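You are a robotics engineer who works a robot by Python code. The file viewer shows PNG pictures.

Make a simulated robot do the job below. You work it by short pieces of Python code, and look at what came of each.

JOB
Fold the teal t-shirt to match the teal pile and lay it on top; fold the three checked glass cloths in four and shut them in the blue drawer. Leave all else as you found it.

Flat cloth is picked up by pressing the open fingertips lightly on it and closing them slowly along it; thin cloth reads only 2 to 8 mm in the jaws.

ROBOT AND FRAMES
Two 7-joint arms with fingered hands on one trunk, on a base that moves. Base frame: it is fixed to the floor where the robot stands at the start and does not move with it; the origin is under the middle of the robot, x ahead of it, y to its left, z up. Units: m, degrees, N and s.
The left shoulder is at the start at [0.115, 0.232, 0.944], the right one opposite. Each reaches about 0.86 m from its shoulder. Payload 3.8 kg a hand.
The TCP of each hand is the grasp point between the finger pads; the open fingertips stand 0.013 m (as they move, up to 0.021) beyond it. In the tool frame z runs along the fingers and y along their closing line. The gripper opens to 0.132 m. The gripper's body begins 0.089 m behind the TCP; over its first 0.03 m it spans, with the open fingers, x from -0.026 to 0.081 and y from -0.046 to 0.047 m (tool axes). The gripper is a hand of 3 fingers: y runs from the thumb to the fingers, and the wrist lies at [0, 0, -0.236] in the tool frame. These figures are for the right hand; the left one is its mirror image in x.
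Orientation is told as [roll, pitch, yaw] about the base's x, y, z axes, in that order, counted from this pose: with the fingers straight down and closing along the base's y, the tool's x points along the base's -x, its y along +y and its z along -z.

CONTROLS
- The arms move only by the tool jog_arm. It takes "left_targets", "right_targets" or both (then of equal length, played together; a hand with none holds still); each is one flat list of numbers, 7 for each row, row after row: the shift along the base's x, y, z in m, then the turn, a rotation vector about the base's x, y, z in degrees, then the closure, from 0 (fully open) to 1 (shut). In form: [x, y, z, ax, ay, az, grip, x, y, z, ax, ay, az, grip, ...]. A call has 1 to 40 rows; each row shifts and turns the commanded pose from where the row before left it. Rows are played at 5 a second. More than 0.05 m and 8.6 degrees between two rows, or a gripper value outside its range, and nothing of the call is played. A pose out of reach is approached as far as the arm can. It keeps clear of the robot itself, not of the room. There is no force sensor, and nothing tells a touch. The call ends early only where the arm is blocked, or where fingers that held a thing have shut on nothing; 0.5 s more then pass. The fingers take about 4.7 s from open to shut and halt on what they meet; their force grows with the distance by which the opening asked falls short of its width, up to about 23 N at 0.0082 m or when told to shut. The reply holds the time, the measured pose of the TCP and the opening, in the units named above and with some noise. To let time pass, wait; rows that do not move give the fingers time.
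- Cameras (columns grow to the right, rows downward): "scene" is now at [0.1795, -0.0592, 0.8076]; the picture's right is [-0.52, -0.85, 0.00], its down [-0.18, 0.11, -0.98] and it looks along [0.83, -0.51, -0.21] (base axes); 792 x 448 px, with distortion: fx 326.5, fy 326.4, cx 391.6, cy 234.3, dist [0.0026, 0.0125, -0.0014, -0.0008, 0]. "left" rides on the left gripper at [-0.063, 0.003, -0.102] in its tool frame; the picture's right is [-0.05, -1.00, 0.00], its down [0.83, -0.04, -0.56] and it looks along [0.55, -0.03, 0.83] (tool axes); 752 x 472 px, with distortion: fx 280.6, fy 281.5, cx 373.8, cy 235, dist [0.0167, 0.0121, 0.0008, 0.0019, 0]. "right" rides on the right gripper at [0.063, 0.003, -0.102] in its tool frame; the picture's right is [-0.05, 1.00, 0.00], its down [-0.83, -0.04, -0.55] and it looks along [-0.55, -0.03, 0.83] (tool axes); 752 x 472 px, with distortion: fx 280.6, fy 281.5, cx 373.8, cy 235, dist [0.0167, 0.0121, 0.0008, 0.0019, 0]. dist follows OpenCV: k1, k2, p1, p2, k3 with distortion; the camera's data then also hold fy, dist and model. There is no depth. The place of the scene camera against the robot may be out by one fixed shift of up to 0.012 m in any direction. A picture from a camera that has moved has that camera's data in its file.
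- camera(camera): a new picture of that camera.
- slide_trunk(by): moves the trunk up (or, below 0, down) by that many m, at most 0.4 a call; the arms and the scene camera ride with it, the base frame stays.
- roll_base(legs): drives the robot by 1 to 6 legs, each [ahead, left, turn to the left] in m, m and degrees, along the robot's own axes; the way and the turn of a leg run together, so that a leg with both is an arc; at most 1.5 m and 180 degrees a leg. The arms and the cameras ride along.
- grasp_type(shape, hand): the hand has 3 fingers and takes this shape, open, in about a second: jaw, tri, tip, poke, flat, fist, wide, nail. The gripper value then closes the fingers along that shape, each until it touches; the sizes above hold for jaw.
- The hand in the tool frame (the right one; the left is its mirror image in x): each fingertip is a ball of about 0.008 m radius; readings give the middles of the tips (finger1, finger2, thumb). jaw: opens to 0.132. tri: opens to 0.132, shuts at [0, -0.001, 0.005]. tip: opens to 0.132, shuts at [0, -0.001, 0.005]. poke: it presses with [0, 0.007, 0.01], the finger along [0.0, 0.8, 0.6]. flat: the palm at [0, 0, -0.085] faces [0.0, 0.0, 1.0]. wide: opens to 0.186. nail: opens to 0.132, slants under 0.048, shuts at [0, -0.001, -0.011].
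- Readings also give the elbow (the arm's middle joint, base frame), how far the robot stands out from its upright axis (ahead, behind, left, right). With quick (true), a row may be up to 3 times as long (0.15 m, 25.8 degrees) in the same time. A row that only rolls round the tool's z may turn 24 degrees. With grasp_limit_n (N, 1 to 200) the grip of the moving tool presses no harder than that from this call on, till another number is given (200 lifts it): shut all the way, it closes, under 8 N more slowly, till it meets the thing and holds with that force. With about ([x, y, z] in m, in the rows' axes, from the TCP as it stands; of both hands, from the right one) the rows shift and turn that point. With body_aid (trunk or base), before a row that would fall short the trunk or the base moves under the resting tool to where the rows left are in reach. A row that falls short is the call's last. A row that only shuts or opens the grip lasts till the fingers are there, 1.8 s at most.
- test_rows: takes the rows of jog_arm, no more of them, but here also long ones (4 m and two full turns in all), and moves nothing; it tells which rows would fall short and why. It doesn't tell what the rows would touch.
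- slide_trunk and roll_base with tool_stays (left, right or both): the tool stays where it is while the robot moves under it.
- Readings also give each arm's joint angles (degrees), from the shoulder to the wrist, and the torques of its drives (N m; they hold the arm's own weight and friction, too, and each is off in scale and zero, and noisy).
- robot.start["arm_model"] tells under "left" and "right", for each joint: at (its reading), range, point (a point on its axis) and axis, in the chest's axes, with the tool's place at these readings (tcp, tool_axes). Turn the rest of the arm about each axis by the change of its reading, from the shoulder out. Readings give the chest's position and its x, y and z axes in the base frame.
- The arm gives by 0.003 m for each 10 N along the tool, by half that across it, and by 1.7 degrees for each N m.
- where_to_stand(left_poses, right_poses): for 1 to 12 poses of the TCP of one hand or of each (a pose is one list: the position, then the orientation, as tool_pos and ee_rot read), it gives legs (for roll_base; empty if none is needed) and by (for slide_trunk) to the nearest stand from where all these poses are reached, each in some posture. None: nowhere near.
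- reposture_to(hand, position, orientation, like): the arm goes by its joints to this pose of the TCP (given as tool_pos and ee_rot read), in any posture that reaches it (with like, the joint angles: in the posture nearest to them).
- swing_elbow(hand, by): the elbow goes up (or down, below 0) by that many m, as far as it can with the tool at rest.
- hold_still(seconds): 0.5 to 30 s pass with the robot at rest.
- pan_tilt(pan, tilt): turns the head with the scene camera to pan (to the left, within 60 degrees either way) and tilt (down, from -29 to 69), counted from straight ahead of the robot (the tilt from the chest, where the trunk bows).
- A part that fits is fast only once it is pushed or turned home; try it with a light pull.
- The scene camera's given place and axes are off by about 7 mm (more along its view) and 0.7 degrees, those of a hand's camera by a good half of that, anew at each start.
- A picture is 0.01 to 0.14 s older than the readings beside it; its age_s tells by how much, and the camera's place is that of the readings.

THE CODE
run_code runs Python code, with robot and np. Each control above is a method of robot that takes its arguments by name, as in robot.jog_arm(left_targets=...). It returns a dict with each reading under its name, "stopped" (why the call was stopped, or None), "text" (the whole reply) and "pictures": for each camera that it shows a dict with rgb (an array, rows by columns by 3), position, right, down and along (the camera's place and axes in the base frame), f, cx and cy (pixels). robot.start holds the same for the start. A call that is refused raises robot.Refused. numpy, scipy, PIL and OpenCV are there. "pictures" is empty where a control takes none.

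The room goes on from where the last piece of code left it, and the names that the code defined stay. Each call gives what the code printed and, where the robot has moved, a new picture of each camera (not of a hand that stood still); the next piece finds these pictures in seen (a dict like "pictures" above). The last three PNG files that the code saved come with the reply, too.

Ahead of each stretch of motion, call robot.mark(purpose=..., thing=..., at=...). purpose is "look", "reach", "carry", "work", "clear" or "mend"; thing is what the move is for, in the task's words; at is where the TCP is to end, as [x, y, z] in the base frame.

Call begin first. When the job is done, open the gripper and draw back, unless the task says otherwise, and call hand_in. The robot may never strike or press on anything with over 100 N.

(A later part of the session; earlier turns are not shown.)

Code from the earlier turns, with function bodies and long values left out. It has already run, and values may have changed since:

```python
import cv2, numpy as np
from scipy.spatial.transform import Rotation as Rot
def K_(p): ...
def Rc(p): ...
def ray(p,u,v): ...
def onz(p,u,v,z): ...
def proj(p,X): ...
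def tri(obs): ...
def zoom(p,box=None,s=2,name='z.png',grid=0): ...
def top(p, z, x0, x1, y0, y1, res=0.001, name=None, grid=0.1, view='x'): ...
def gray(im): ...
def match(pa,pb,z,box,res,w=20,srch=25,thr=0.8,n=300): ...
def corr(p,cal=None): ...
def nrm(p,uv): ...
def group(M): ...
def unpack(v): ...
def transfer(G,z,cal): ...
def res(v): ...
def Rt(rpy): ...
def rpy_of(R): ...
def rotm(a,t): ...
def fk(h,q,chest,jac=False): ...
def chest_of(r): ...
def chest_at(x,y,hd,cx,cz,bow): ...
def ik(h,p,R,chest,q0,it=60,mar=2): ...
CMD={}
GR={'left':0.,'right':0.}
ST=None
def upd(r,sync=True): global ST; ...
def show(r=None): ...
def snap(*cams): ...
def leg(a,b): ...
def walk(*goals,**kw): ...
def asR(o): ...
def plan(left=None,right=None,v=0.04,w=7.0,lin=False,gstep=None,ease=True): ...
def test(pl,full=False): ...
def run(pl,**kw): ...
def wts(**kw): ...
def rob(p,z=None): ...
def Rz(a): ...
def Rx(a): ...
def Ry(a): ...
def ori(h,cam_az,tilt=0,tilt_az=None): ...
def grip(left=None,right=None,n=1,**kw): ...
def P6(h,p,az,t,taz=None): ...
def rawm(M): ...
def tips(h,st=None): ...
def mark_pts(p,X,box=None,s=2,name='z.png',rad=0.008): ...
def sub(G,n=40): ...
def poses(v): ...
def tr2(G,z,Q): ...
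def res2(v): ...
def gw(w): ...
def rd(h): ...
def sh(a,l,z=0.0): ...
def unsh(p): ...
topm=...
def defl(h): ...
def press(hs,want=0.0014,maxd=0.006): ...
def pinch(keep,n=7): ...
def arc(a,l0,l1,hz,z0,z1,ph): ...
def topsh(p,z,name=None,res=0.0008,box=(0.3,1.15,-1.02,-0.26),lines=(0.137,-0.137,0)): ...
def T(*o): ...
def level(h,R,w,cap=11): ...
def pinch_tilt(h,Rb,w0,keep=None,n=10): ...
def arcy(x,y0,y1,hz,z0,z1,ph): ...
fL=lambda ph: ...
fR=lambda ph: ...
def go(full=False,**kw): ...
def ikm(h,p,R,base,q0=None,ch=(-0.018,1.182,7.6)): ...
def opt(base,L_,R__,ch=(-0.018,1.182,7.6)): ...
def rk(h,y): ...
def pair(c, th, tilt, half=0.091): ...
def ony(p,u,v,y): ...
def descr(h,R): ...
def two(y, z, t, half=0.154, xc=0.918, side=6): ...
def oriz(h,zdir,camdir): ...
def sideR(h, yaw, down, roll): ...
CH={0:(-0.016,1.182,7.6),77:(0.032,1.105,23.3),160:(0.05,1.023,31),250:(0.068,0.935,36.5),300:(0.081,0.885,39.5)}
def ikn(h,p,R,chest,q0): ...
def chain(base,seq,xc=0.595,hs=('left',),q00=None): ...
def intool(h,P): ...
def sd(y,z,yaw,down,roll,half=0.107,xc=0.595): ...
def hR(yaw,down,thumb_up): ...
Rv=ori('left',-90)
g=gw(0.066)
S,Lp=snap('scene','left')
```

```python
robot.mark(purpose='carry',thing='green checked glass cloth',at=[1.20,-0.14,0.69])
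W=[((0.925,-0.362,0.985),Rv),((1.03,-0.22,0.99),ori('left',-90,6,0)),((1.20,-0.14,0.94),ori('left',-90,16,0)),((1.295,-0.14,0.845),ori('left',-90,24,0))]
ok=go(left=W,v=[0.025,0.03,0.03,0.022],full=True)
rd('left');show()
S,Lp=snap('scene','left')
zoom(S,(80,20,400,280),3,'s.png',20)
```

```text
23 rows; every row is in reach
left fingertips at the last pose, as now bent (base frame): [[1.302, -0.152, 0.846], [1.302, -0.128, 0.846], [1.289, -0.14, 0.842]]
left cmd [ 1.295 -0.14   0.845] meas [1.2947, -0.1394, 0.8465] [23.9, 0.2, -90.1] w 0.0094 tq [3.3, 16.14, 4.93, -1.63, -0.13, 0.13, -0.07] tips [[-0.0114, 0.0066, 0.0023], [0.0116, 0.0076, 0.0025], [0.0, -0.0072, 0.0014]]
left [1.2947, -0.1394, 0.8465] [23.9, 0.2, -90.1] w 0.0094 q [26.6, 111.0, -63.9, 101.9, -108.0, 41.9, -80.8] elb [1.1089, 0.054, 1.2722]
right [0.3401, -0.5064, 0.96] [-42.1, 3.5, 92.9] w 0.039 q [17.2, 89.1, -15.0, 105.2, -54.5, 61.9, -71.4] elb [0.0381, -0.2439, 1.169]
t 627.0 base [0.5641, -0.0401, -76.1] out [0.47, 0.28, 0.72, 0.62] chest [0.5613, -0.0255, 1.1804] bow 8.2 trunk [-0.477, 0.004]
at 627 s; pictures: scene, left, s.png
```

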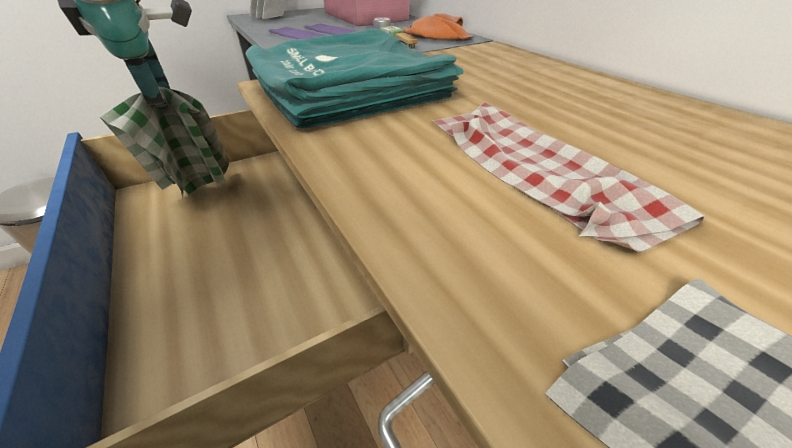

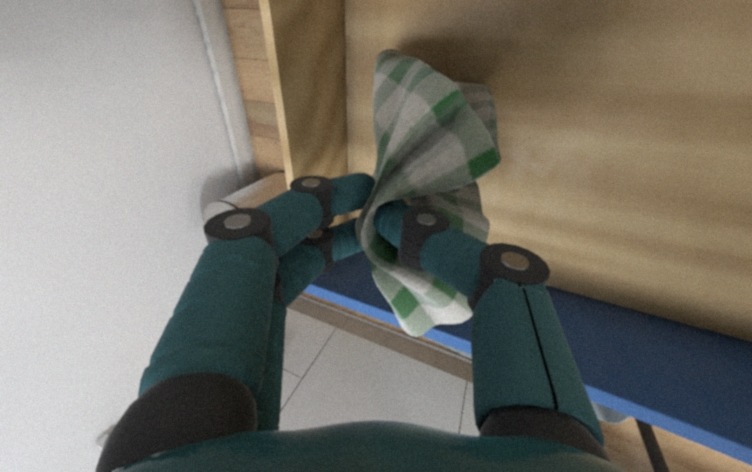

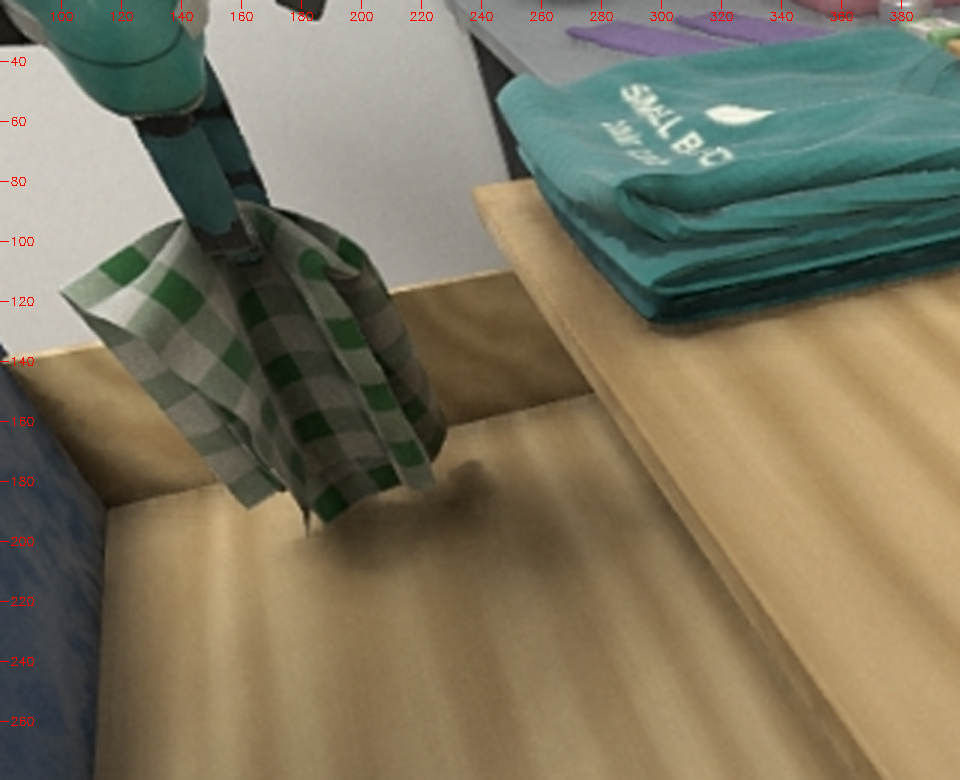

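```python
W=[((1.322,-0.143,0.833),ori('left',-90,28,0)),((1.305,-0.143,0.812),ori('left',-90,32,0)),((1.26,-0.14,0.782),ori('left',-90,38,0)),((1.225,-0.138,0.748),ori('left',-90,43,0))]
ok=go(left=W,v=0.012,full=True)
show()
S,Lp=snap('scene','left')
zoom(S,(80,60,360,280),3.5,'s.png',20)
```

```text
15 rows; every row is in reach
left fingertips at the last pose, as now bent (base frame): [[1.232, -0.15, 0.751], [1.232, -0.126, 0.751], [1.22, -0.138, 0.743]]
left [1.225, -0.1383, 0.7485] [42.9, 0.0, -90.1] w 0.0094 q [21.9, 90.8, -68.3, 112.8, -158.4, 68.9, -37.5] elb [1.1249, 0.034, 1.1591]
right [0.3401, -0.5063, 0.9599] [-42.0, 3.5, 92.9] w 0.039 q [17.1, 89.1, -14.9, 105.3, -54.5, 61.9, -71.4] elb [0.0381, -0.2439, 1.169]
t 631.0 base [0.5641, -0.0401, -76.1] out [0.47, 0.28, 0.64, 0.62] chest [0.5614, -0.0256, 1.1803] bow 8.2 trunk [-0.477, 0.004]
at 631 s; pictures: scene, left, s.png
```

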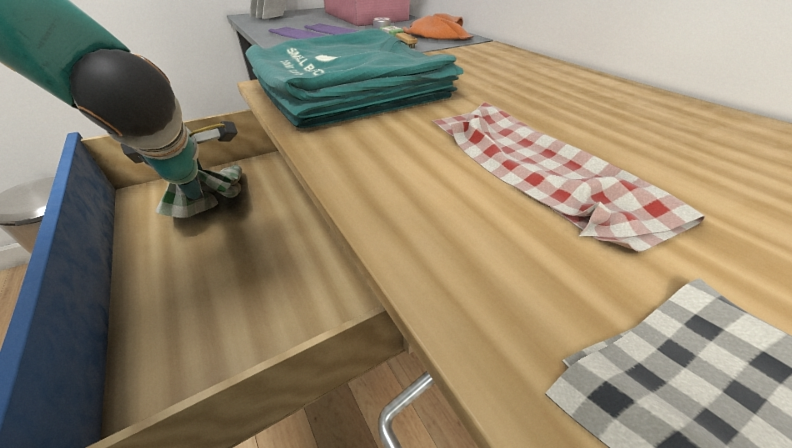

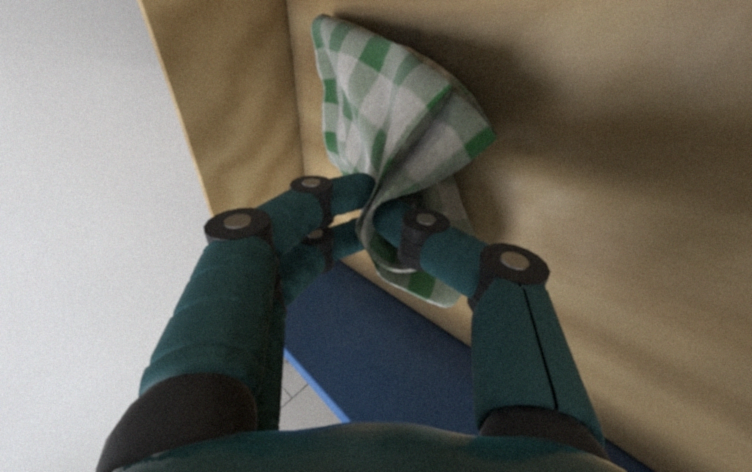

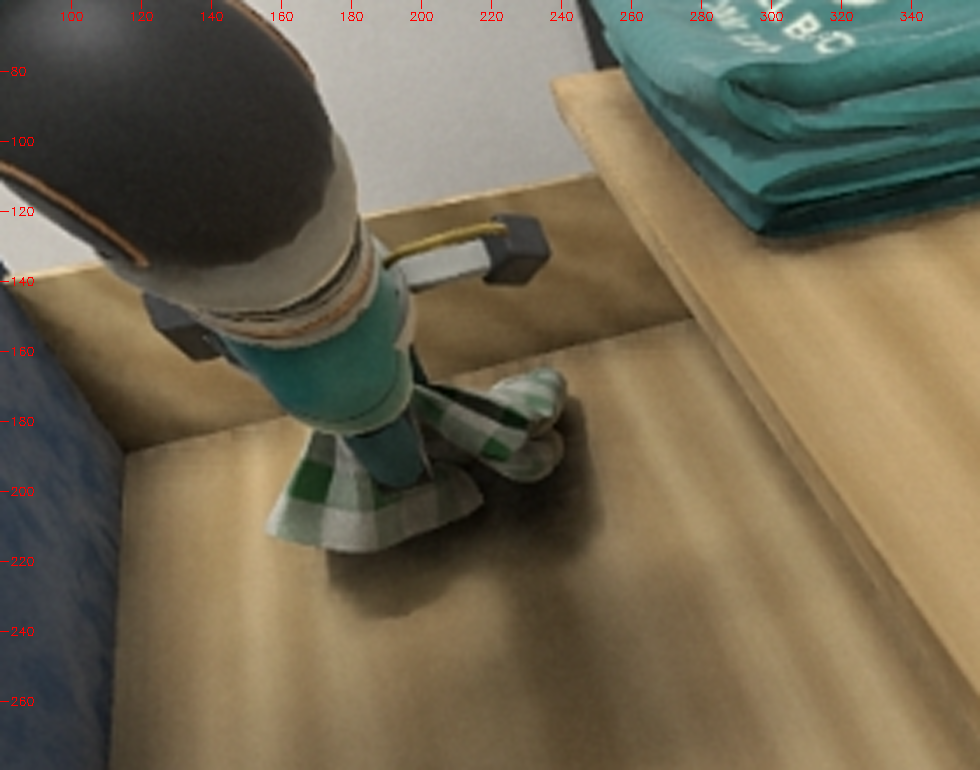

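```python
W=[((1.197,-0.137,0.715),ori('left',-90,39,0)),((1.18,-0.137,0.694),ori('left',-90,36,0))]
ok=go(left=W,v=0.011,full=True);rd('left')
Lp=snap('left');zoom(Lp,None,1,'l0.png')
robot.mark(purpose='clear',thing='green checked glass cloth',at=[1.10,-0.15,0.85])
p,R=CMD['left'];g=gw(0.035)
p1=p+R[:,1]*0.008
W=[(p1,R,g),(p1+[-0.035,0,0.012],ori('left',-90,32,0),g),((1.12,-0.14,0.78),ori('left',-90,15,0),g),((1.10,-0.16,0.88),ori('left',-90,0,0),gw(0.05))]
ok=go(left=W,v=[0.005,0.012,0.03,0.035],gstep=0.06,full=True)
S,Lp=snap('scene','left')
zoom(S,(80,100,360,280),3.5,'s.png',20)
top(S,0.675,1.05,1.42,-0.30,0.02,0.0005,'t.png',0.05,'y')
```

```text
8 rows; every row is in reach
left fingertips at the last pose, as now bent (base frame): [[1.187, -0.149, 0.696], [1.187, -0.125, 0.696], [1.174, -0.137, 0.69]]
left cmd [ 1.18  -0.137  0.694] meas [1.1798, -0.1364, 0.6941] [36.0, 0.0, -90.1] w 0.0094 tq [3.09, 13.87, 3.53, 0.79, -0.19, 0.36, 0.07] tips [[-0.0114, 0.0066, 0.0023], [0.0116, 0.0076, 0.0025], [0.0, -0.0072, 0.0014]]
15 rows; every row is in reach
left fingertips at the last pose, as now bent (base frame): [[1.106, -0.172, 0.877], [1.107, -0.148, 0.877], [1.092, -0.16, 0.879]]
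at 636 s; pictures: scene, left, l0.png, s.png, t.png
```

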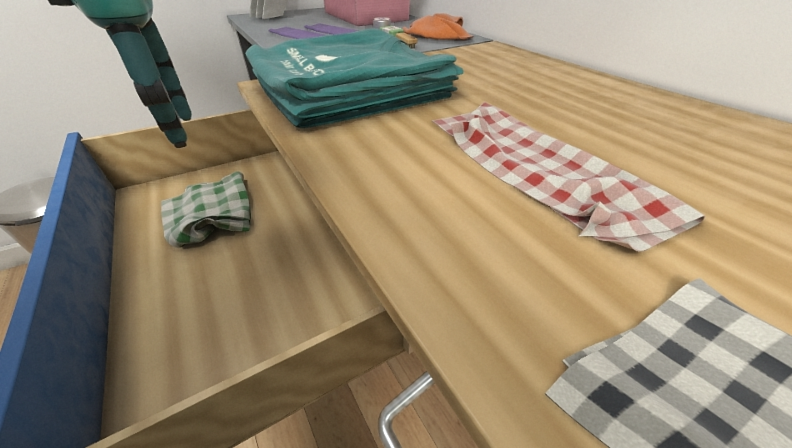

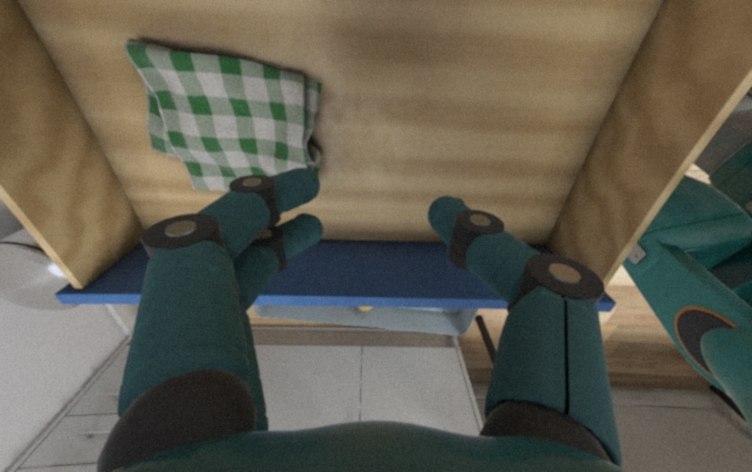

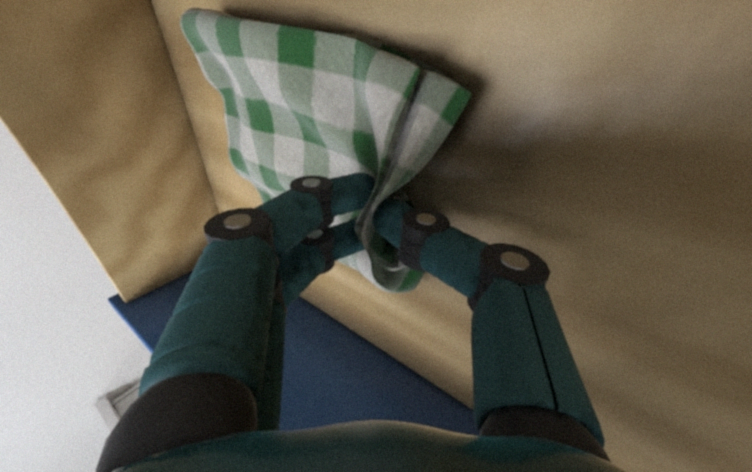

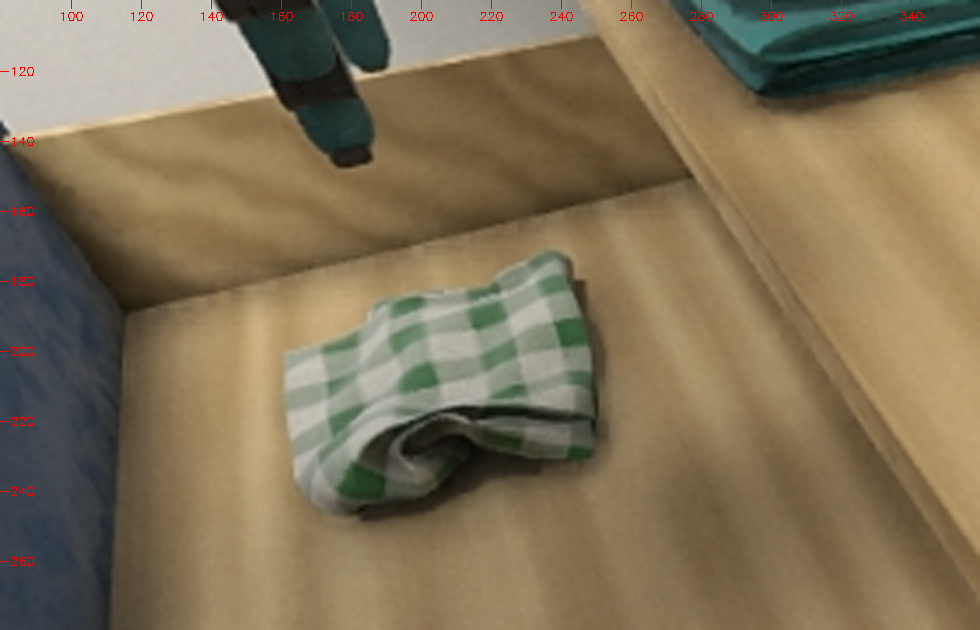

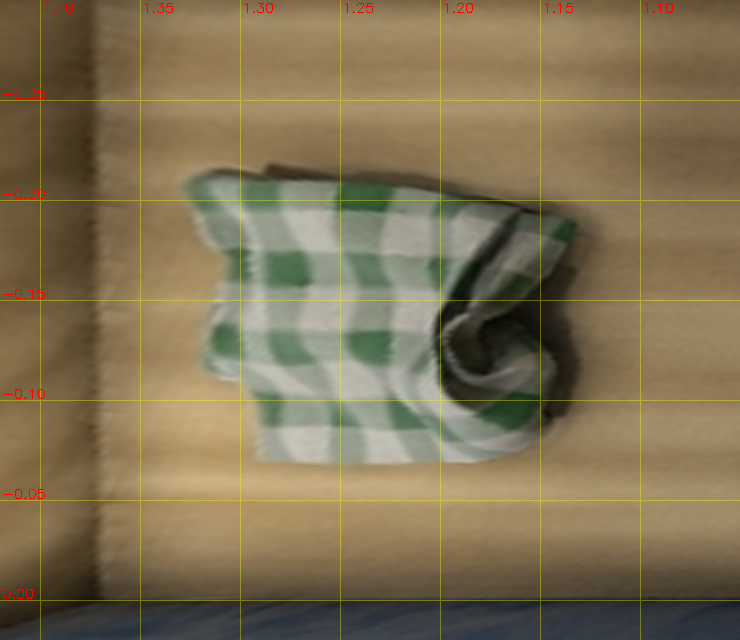

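```python
top(Lp,0.675,1.05,1.42,-0.30,0.02,0.0005,'t.png',0.05,'y')
zoom(Lp,(110,20,350,220),5,'l.png',20)
zoom(S,(150,160,270,260),9,'s.png',10)
```

```text
at 636 s; pictures: t.png, l.png, s.png
```

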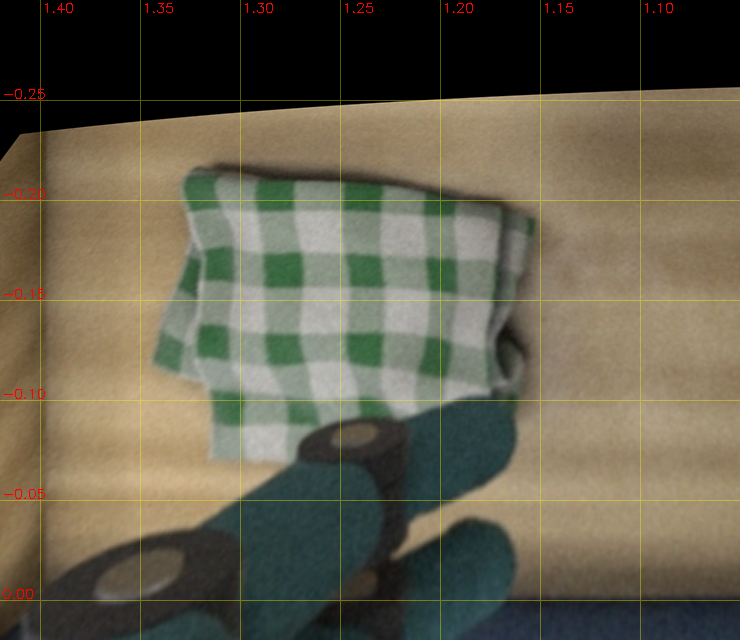

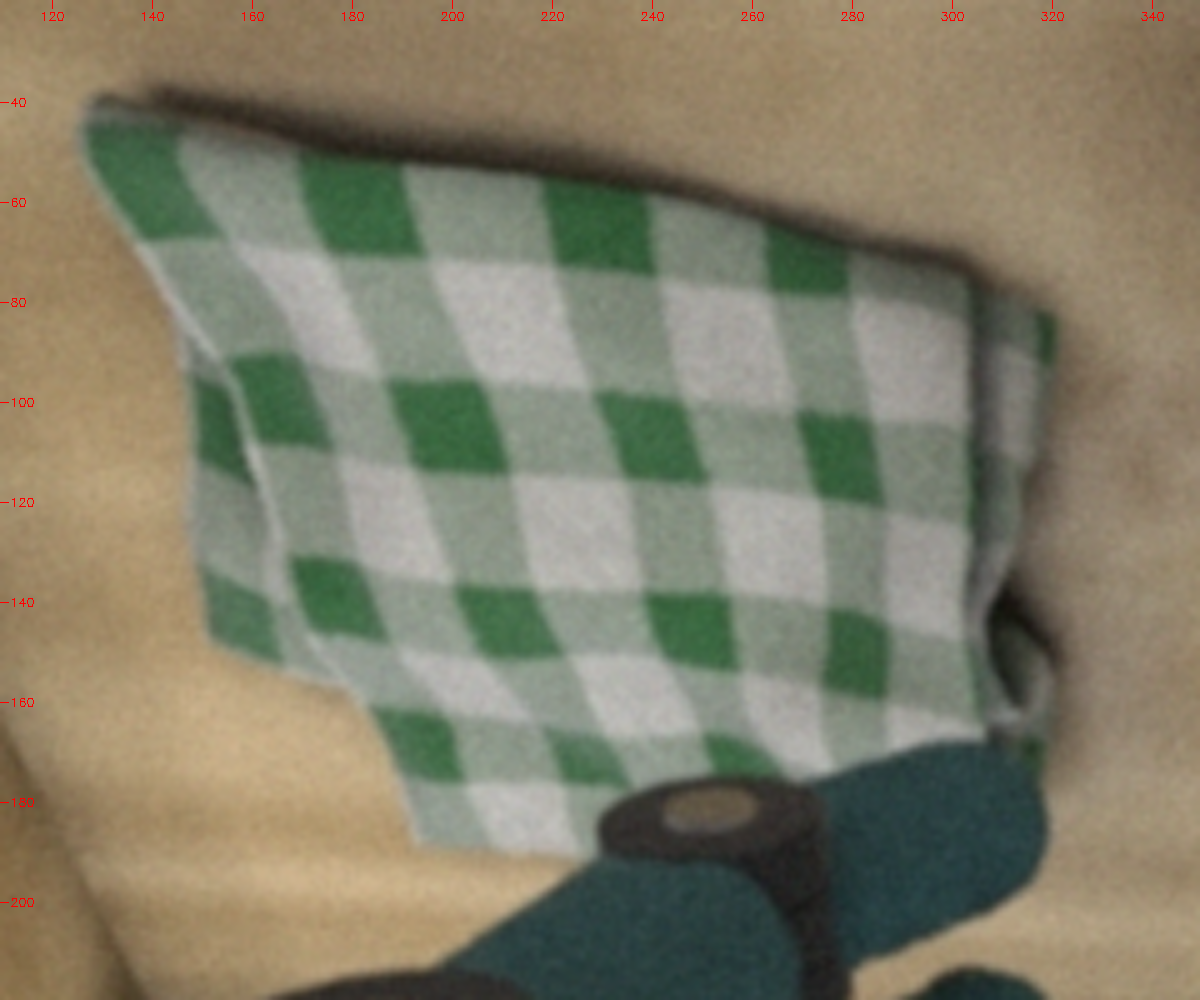

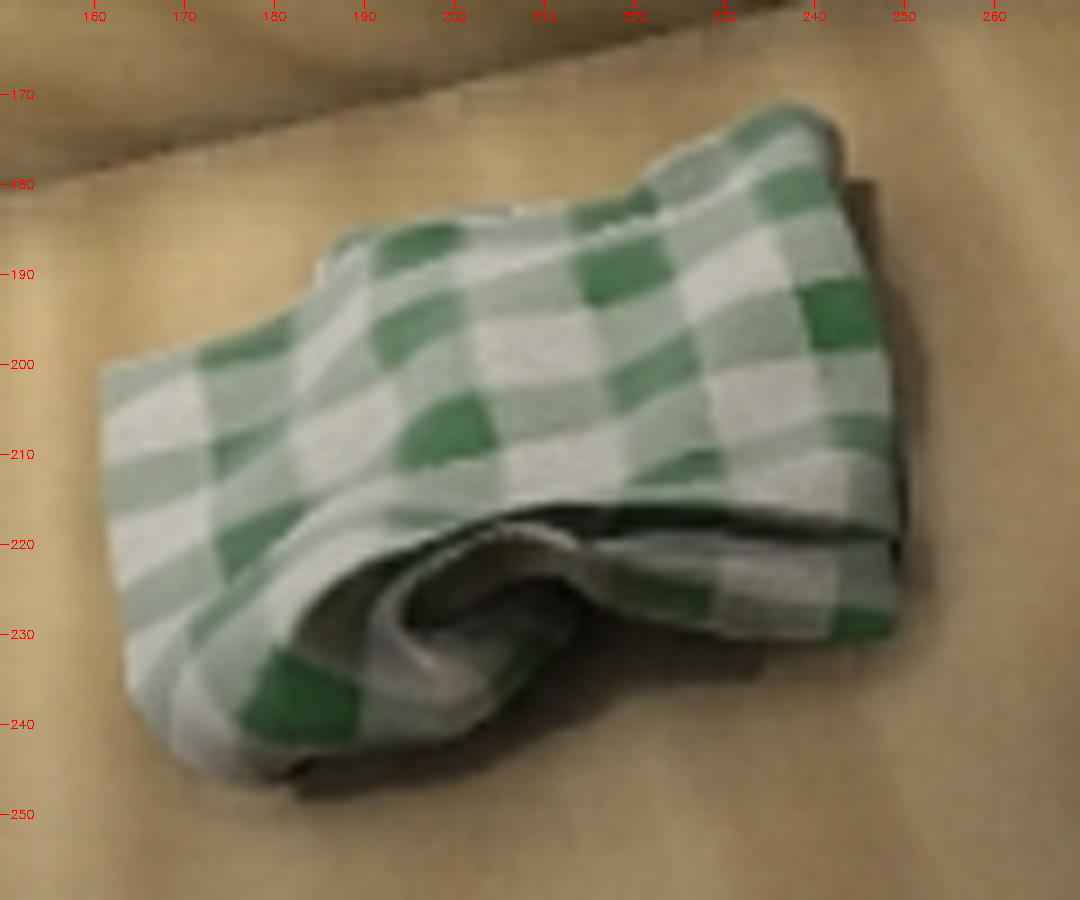

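```python
for a,b in [((205,218),(304,140)),((236,173),(133,50)),((161,201),(193,188)),((248,229),(319,86))]:
    T((S,)+a,(Lp,)+b)
GS,GL=S,Lp
q=np.array(ST['left_joint angles']);base=ST['robot x, y, heading']
for nm,p,R in [('grip',(1.245,-0.19,0.677),ori('left',0,6,90)),('hang',(1.28,-0.2,0.84),ori('left',0,10,-90)),('lay',(1.28,-0.11,0.69),ori('left',0,25,-90)),('hangR',(1.11,-0.22,0.84),ori('left',0,10,-90)),('layR',(1.11,-0.10,0.69),ori('left',0,25,-90)),('hangG',(0.94,-0.22,0.84),ori('left',0,10,-90)),('layG',(0.94,-0.11,0.69),ori('left',0,25,-90))]:
    q,e,m,pts=ikn('left',p,R,chest_at(*base,*CH[0]),q)
    print('  ',nm,'e %.3f m %.0f'%(e,m),np.round(q).astype(int).tolist(),np.round(pts[3],2))
```

```text
[ 1.1711 -0.1371  0.6936] sh [0.8068 0.3257] [[1.7, -0.0], [-0.1, 2.4]]
[ 1.3252 -0.2066  0.6723] sh [0.9605 0.2553] [[0.8, -0.1], [0.5, 1.9]]
[ 1.3302 -0.0613  0.6516] sh [0.9663 0.4006] [[-0.7, -0.1], [0.1, -0.9]]
[ 1.157  -0.1871  0.6583] sh [0.7924 0.2758] [[-0.8, 0.1], [0.1, -1.3]]
   grip e 0.000 m 60 [35, 77, -68, 62, -81, 53, -25] [ 1.12 -0.03  1.11]
   hang e 0.000 m 44 [30, 103, -62, 79, -58, 47, -38] [1.12 0.04 1.23]
   lay e 0.000 m 62 [-4, 85, -45, 66, -20, 29, -89] [1.11 0.09 1.13]
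   hangR e 0.000 m 29 [-8, 107, -19, 115, -90, 42, 9] [1.11 0.06 1.26]
   layR e 0.000 m 30 [-36, 82, -16, 106, -119, 11, 4] [1.09 0.17 1.15]
   hangG e 0.000 m 2 [0, 71, -10, 142, -122, 85, 37] [1.1  0.07 1.07]
   layG e 0.000 m 14 [-41, 17, 9, 130, -146, 61, -24] [0.82 0.26 0.96]
at 636 s; pictures: none, as the robot has not moved
```

```python
robot.mark(purpose='mend',thing='green checked glass cloth',at=[1.242,-0.191,0.672])
Rg=ori('left',0,5,90);g=gw(0.049)
ok=go(left=[((1.21,-0.16,0.83),ori('left',-20,3,90),g),((1.242,-0.175,0.74),Rg,g),((1.242,-0.19,0.695),Rg,g)],v=[0.035,0.03,0.018],full=True)
S,Lp=snap('scene','left')
rd('left');print(tips('left'))
topm(Lp,0.668,(1.12,1.38,-0.28,-0.03),0.0004,tips('left'),'t.png')
zoom(S,(130,100,330,270),5,'s.png',20)
```

```text
17 rows; every row is in reach
left fingertips at the last pose, as now bent (base frame): [[1.254, -0.156, 0.693], [1.23, -0.156, 0.692], [1.242, -0.223, 0.689]]
left cmd [ 1.242 -0.19   0.695] meas [1.2412, -0.1888, 0.6951] [4.9, 0.3, -0.2] w 0.0481 tq [5.52, 16.8, 4.77, -0.78, -0.08, -0.04, 0.11] tips [[-0.012, 0.0323, 0.0035], [0.012, 0.0322, 0.0062], [0.0, -0.034, 0.0045]]
[[ 1.2533 -0.1564  0.6943]
 [ 1.2293 -0.1561  0.6917]
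 [ 1.241  -0.2223  0.6877]]
at 640 s; pictures: scene, left, t.png, s.png
```

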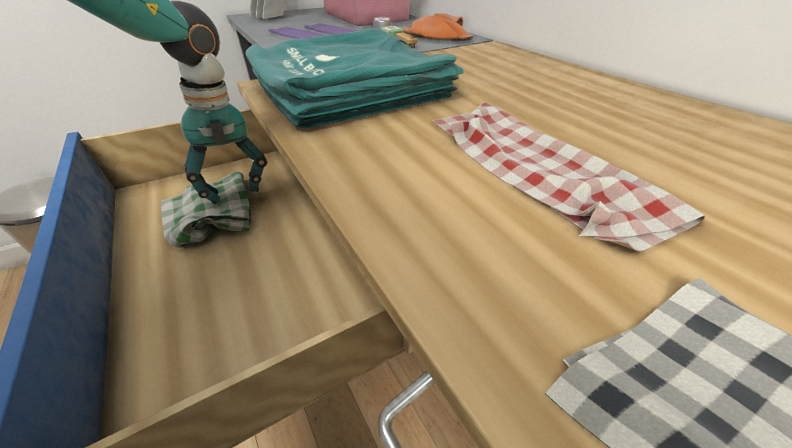

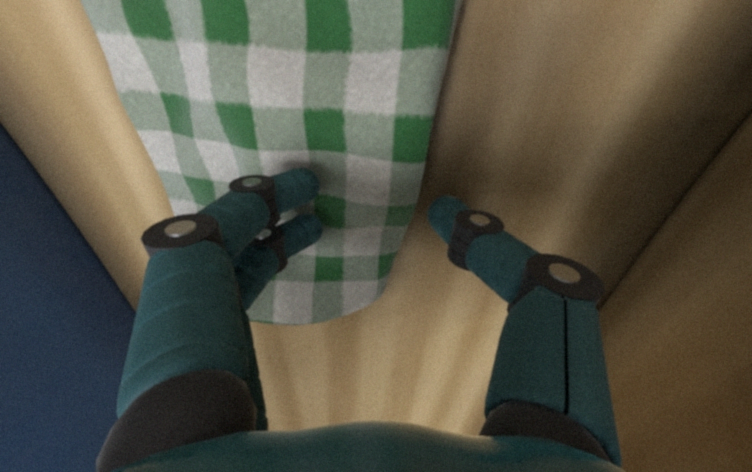

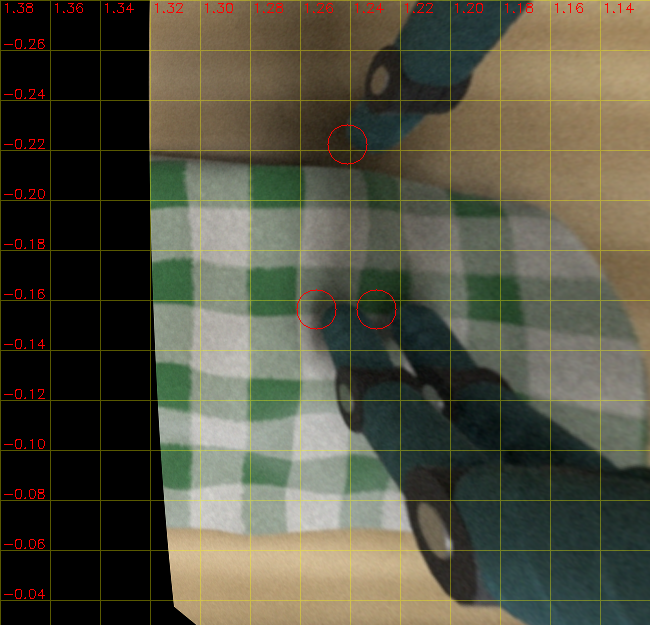

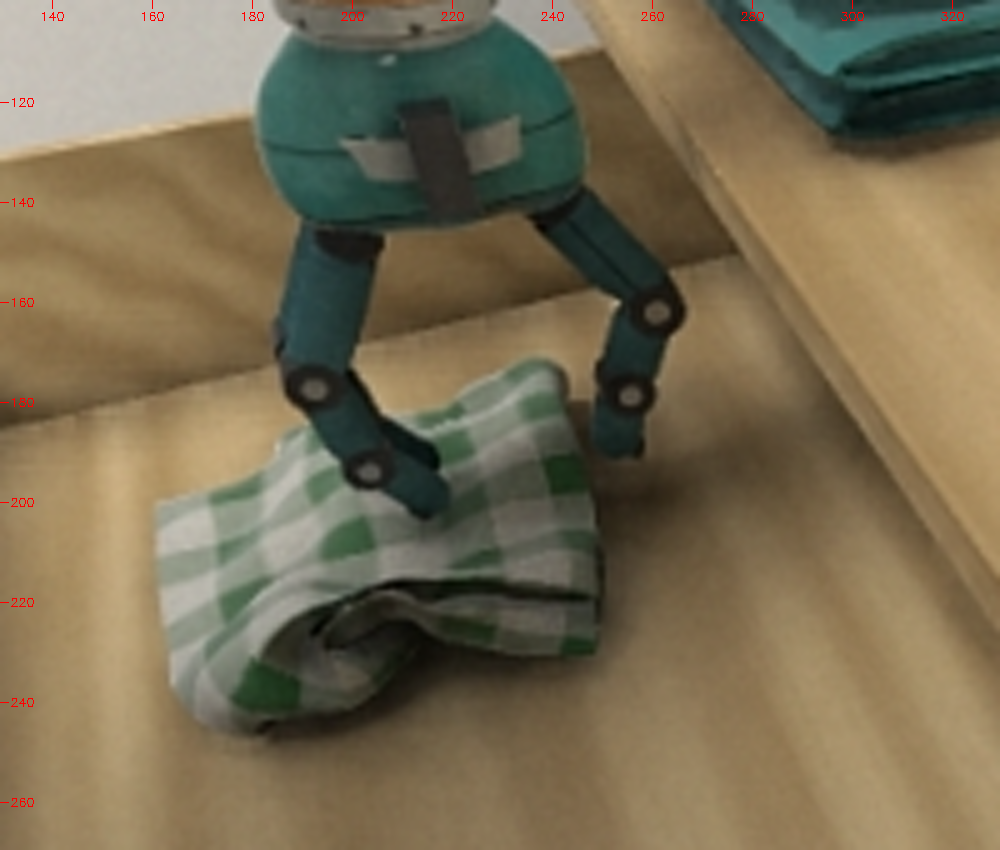

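```python
go(left=[((1.242,-0.194,0.677),)],v=0.008)
press(['left'],want=0.0022,maxd=0.010)
rd('left');print(tips('left'))
S,Lp=snap('scene','left')
zoom(S,(130,100,330,270),5,'s.png',20)
```

```text
defl {'left': (np.float64(0.677), np.float64(0.0005))}
defl {'left': (np.float64(0.6745), np.float64(0.0024))}
left cmd [ 1.242  -0.194   0.6745] meas [1.2418, -0.1935, 0.6769] [4.7, 0.1, -0.2] w 0.0482 tq [4.56, 14.18, 3.98, -1.11, -0.06, -0.21, -0.03] tips [[-0.012, 0.0323, 0.0035], [0.012, 0.0322, 0.0062], [0.0005, -0.0326, 0.004]]
[[ 1.2539 -0.1611  0.676 ]
 [ 1.2299 -0.1609  0.6734]
 [ 1.2412 -0.2257  0.6702]]
at 642 s; pictures: scene, left, s.png
```

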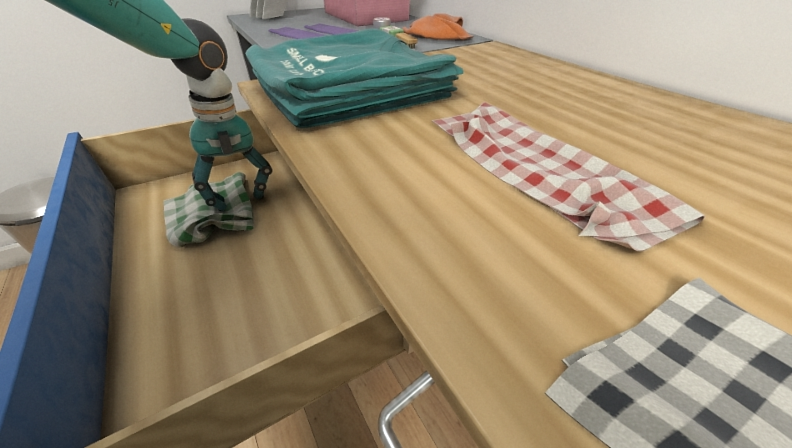

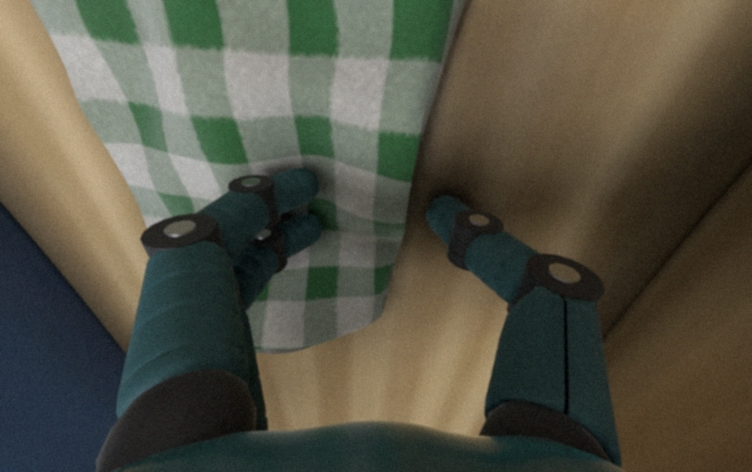

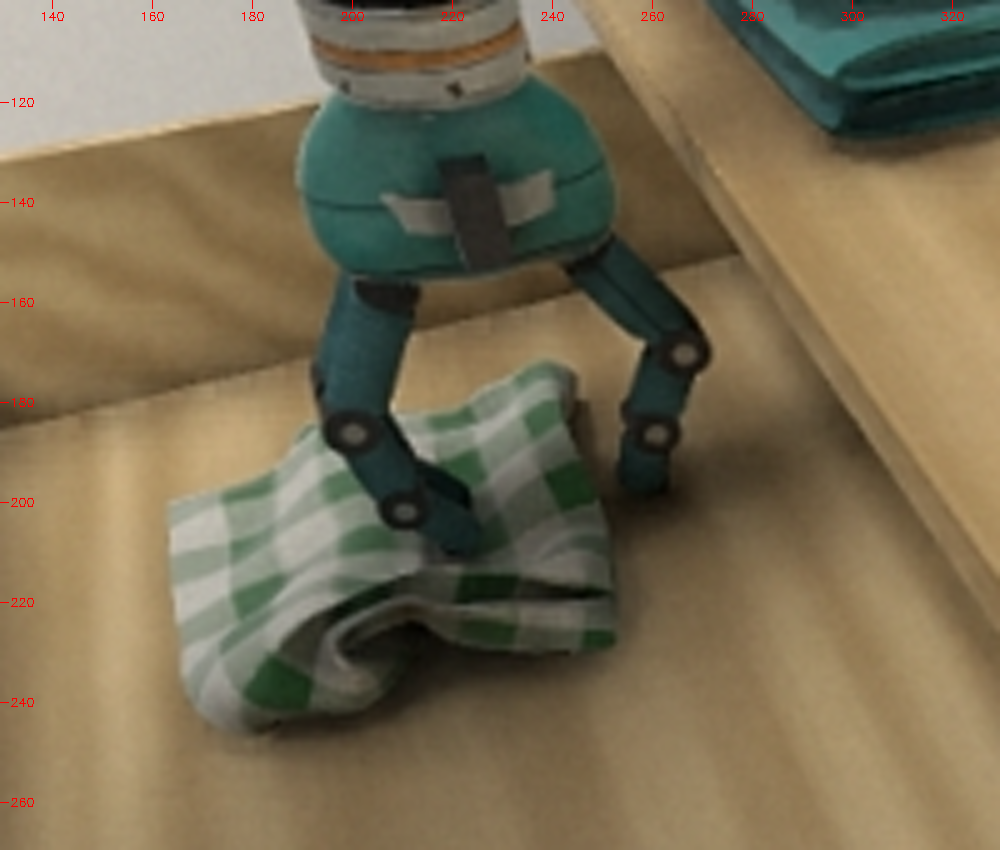

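```python
def edge_close(h,Rfun,t0,t1,w0,dirv,dz=-0.0005,n=9,wend=0.008):
    p0=CMD[h][0].copy();p,R=CMD[h];rows=[]
    ws=list(np.linspace(w0,0,n+1)[1:])+[0,0]
    for w in ws:
        f=(w0-max(w,wend))/(w0-wend)
        pn=p0+np.array(dirv)*f*(w0-wend)/2+[0,0,dz*f];Rn=Rfun(t0+(t1-t0)*f)
        rows.append(np.r_[pn-p,np.degrees(Rot.from_matrix(Rn@R.T).as_rotvec()),gw(w)]);p,R=pn,Rn
    CMD[h]=(p,R);GR[h]=1.0
    upd(robot.jog_arm(**{h+'_targets':[float(x) for x in np.ravel(rows)]}),sync=False)
    if ST['stopped']: upd(ST)
    rd(h)
edge_close('left',lambda t:ori('left',0,t,90),5,11,0.049,[0,1,0])
S,Lp=snap('scene','left')
zoom(S,(130,100,330,270),5,'s0.png',20);zoom(Lp,None,1,'l0.png')
```

```text
left cmd [ 1.242  -0.1735  0.674 ] meas [1.2421, -0.1753, 0.6772] [10.4, 0.1, -0.1] w 0.0125 tq [3.12, 13.8, 1.71, -1.06, 0.02, 0.36, -0.04] tips [[-0.0117, 0.0105, 0.0032], [0.0119, 0.0114, 0.0045], [0.0, -0.0064, 0.0]]
at 645 s; pictures: scene, left, s0.png, l0.png
```

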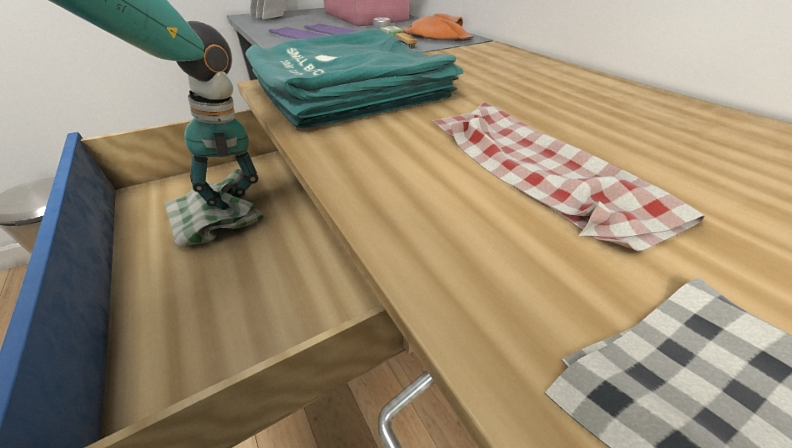

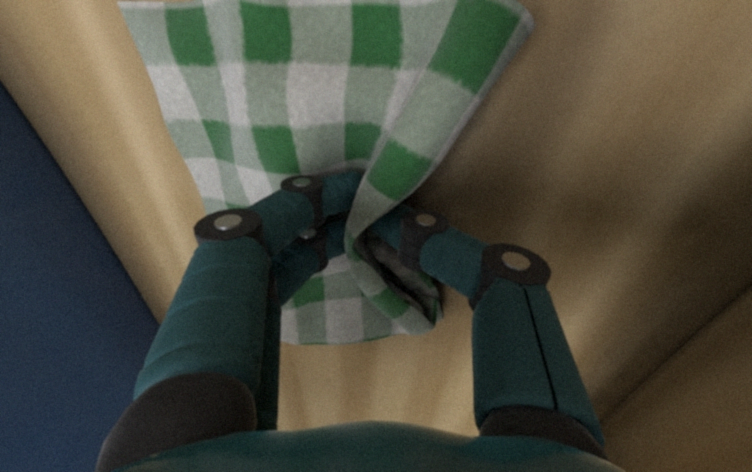

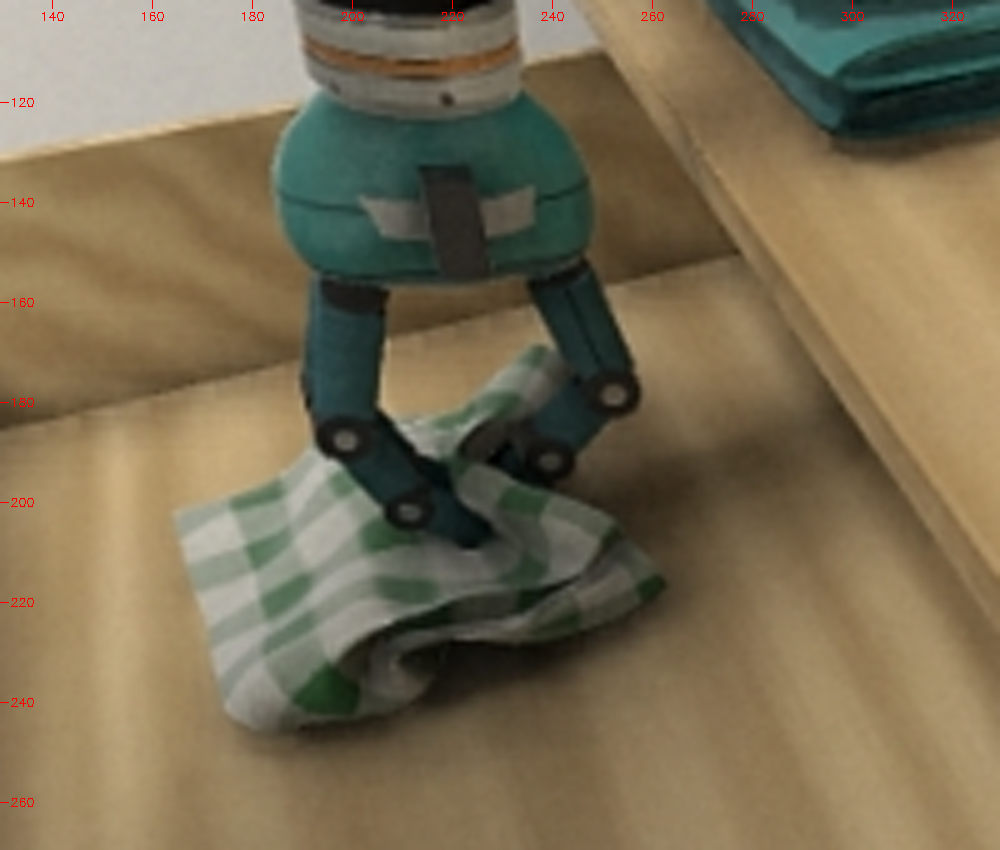

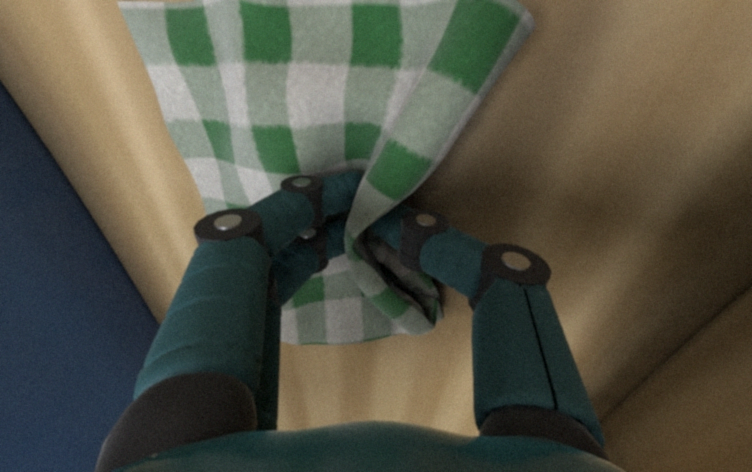

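```python
ok=go(left=[((1.244,-0.168,0.70),ori('left',0,8,90)),((1.255,-0.16,0.77),ori('left',0,2,90)),((1.272,-0.185,0.825),ori('left',0,8,-90))],v=[0.008,0.018,0.018],full=True)
rd('left')
S,Lp=snap('scene','left')
zoom(S,(110,60,310,230),5,'s0.png',20)
```

```text
12 rows; every row is in reach
left fingertips at the last pose, as now bent (base frame): [[1.284, -0.174, 0.821], [1.26, -0.175, 0.82], [1.272, -0.191, 0.826]]
left cmd [ 1.272 -0.185  0.825] meas [1.2721, -0.1849, 0.8254] [-8.2, 0.2, -0.2] w 0.0111 tq [3.02, 17.74, 5.57, -1.86, 0.26, -0.08, -0.04] tips [[-0.0117, 0.0101, 0.0038], [0.0113, 0.0104, 0.0043], [0.0, -0.0064, 0.0]]
at 648 s; pictures: scene, left, s0.png
```

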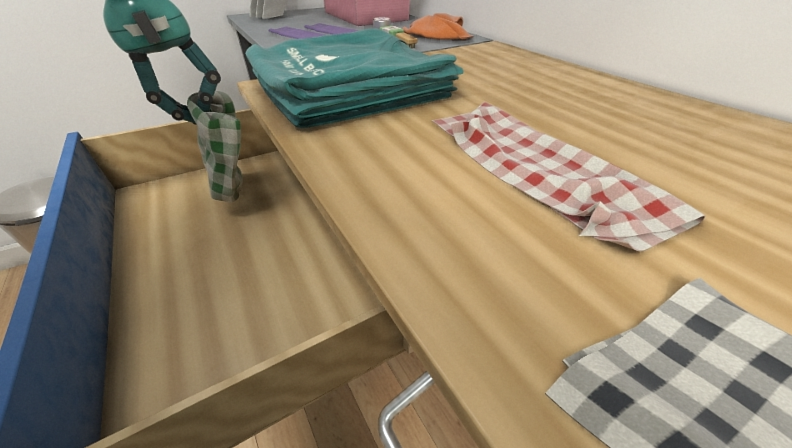

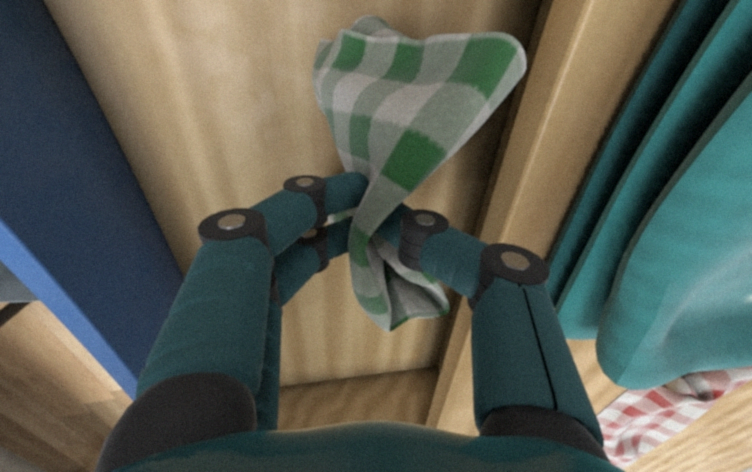

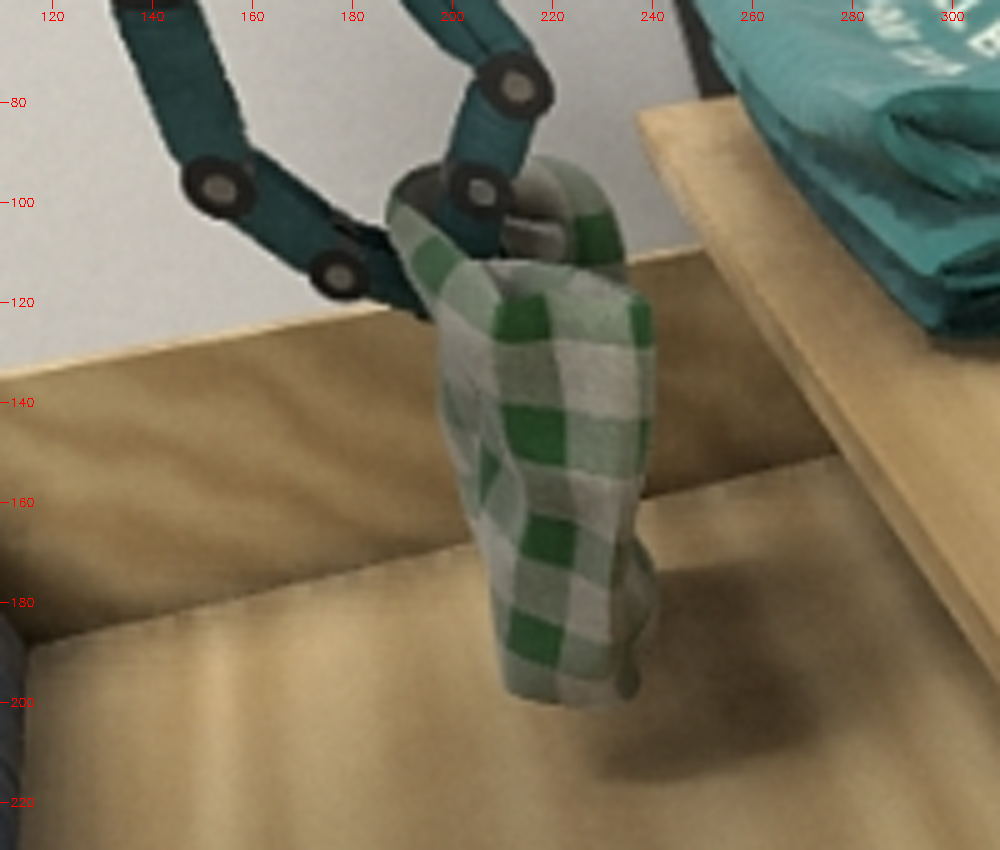

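```python
def dl(x,y,z,t): return ((x,y,z),ori('left',0,t,-90))
x=1.272
ok=go(left=[dl(x,-0.213,0.80,18),dl(x,-0.205,0.775,22),dl(x,-0.17,0.742,26),dl(x,-0.14,0.706,29),dl(x,-0.13,0.688,30)],v=0.012,full=True)
rd('left')
S,Lp=snap('scene','left')
zoom(S,(110,100,310,270),5,'s0.png',20)
```

```text
16 rows; every row is in reach
left fingertips at the last pose, as now bent (base frame): [[1.284, -0.123, 0.68], [1.26, -0.123, 0.68], [1.272, -0.135, 0.691]]
left cmd [ 1.272 -0.13   0.688] meas [1.2718, -0.1303, 0.6883] [-30.1, 0.1, -0.1] w 0.0109 tq [1.53, 17.19, 3.81, -1.06, 0.14, -0.06, 0.02] tips [[-0.0117, 0.0101, 0.0038], [0.0113, 0.0104, 0.0043], [-0.0001, -0.0072, -0.0001]]
at 652 s; pictures: scene, left, s0.png
```

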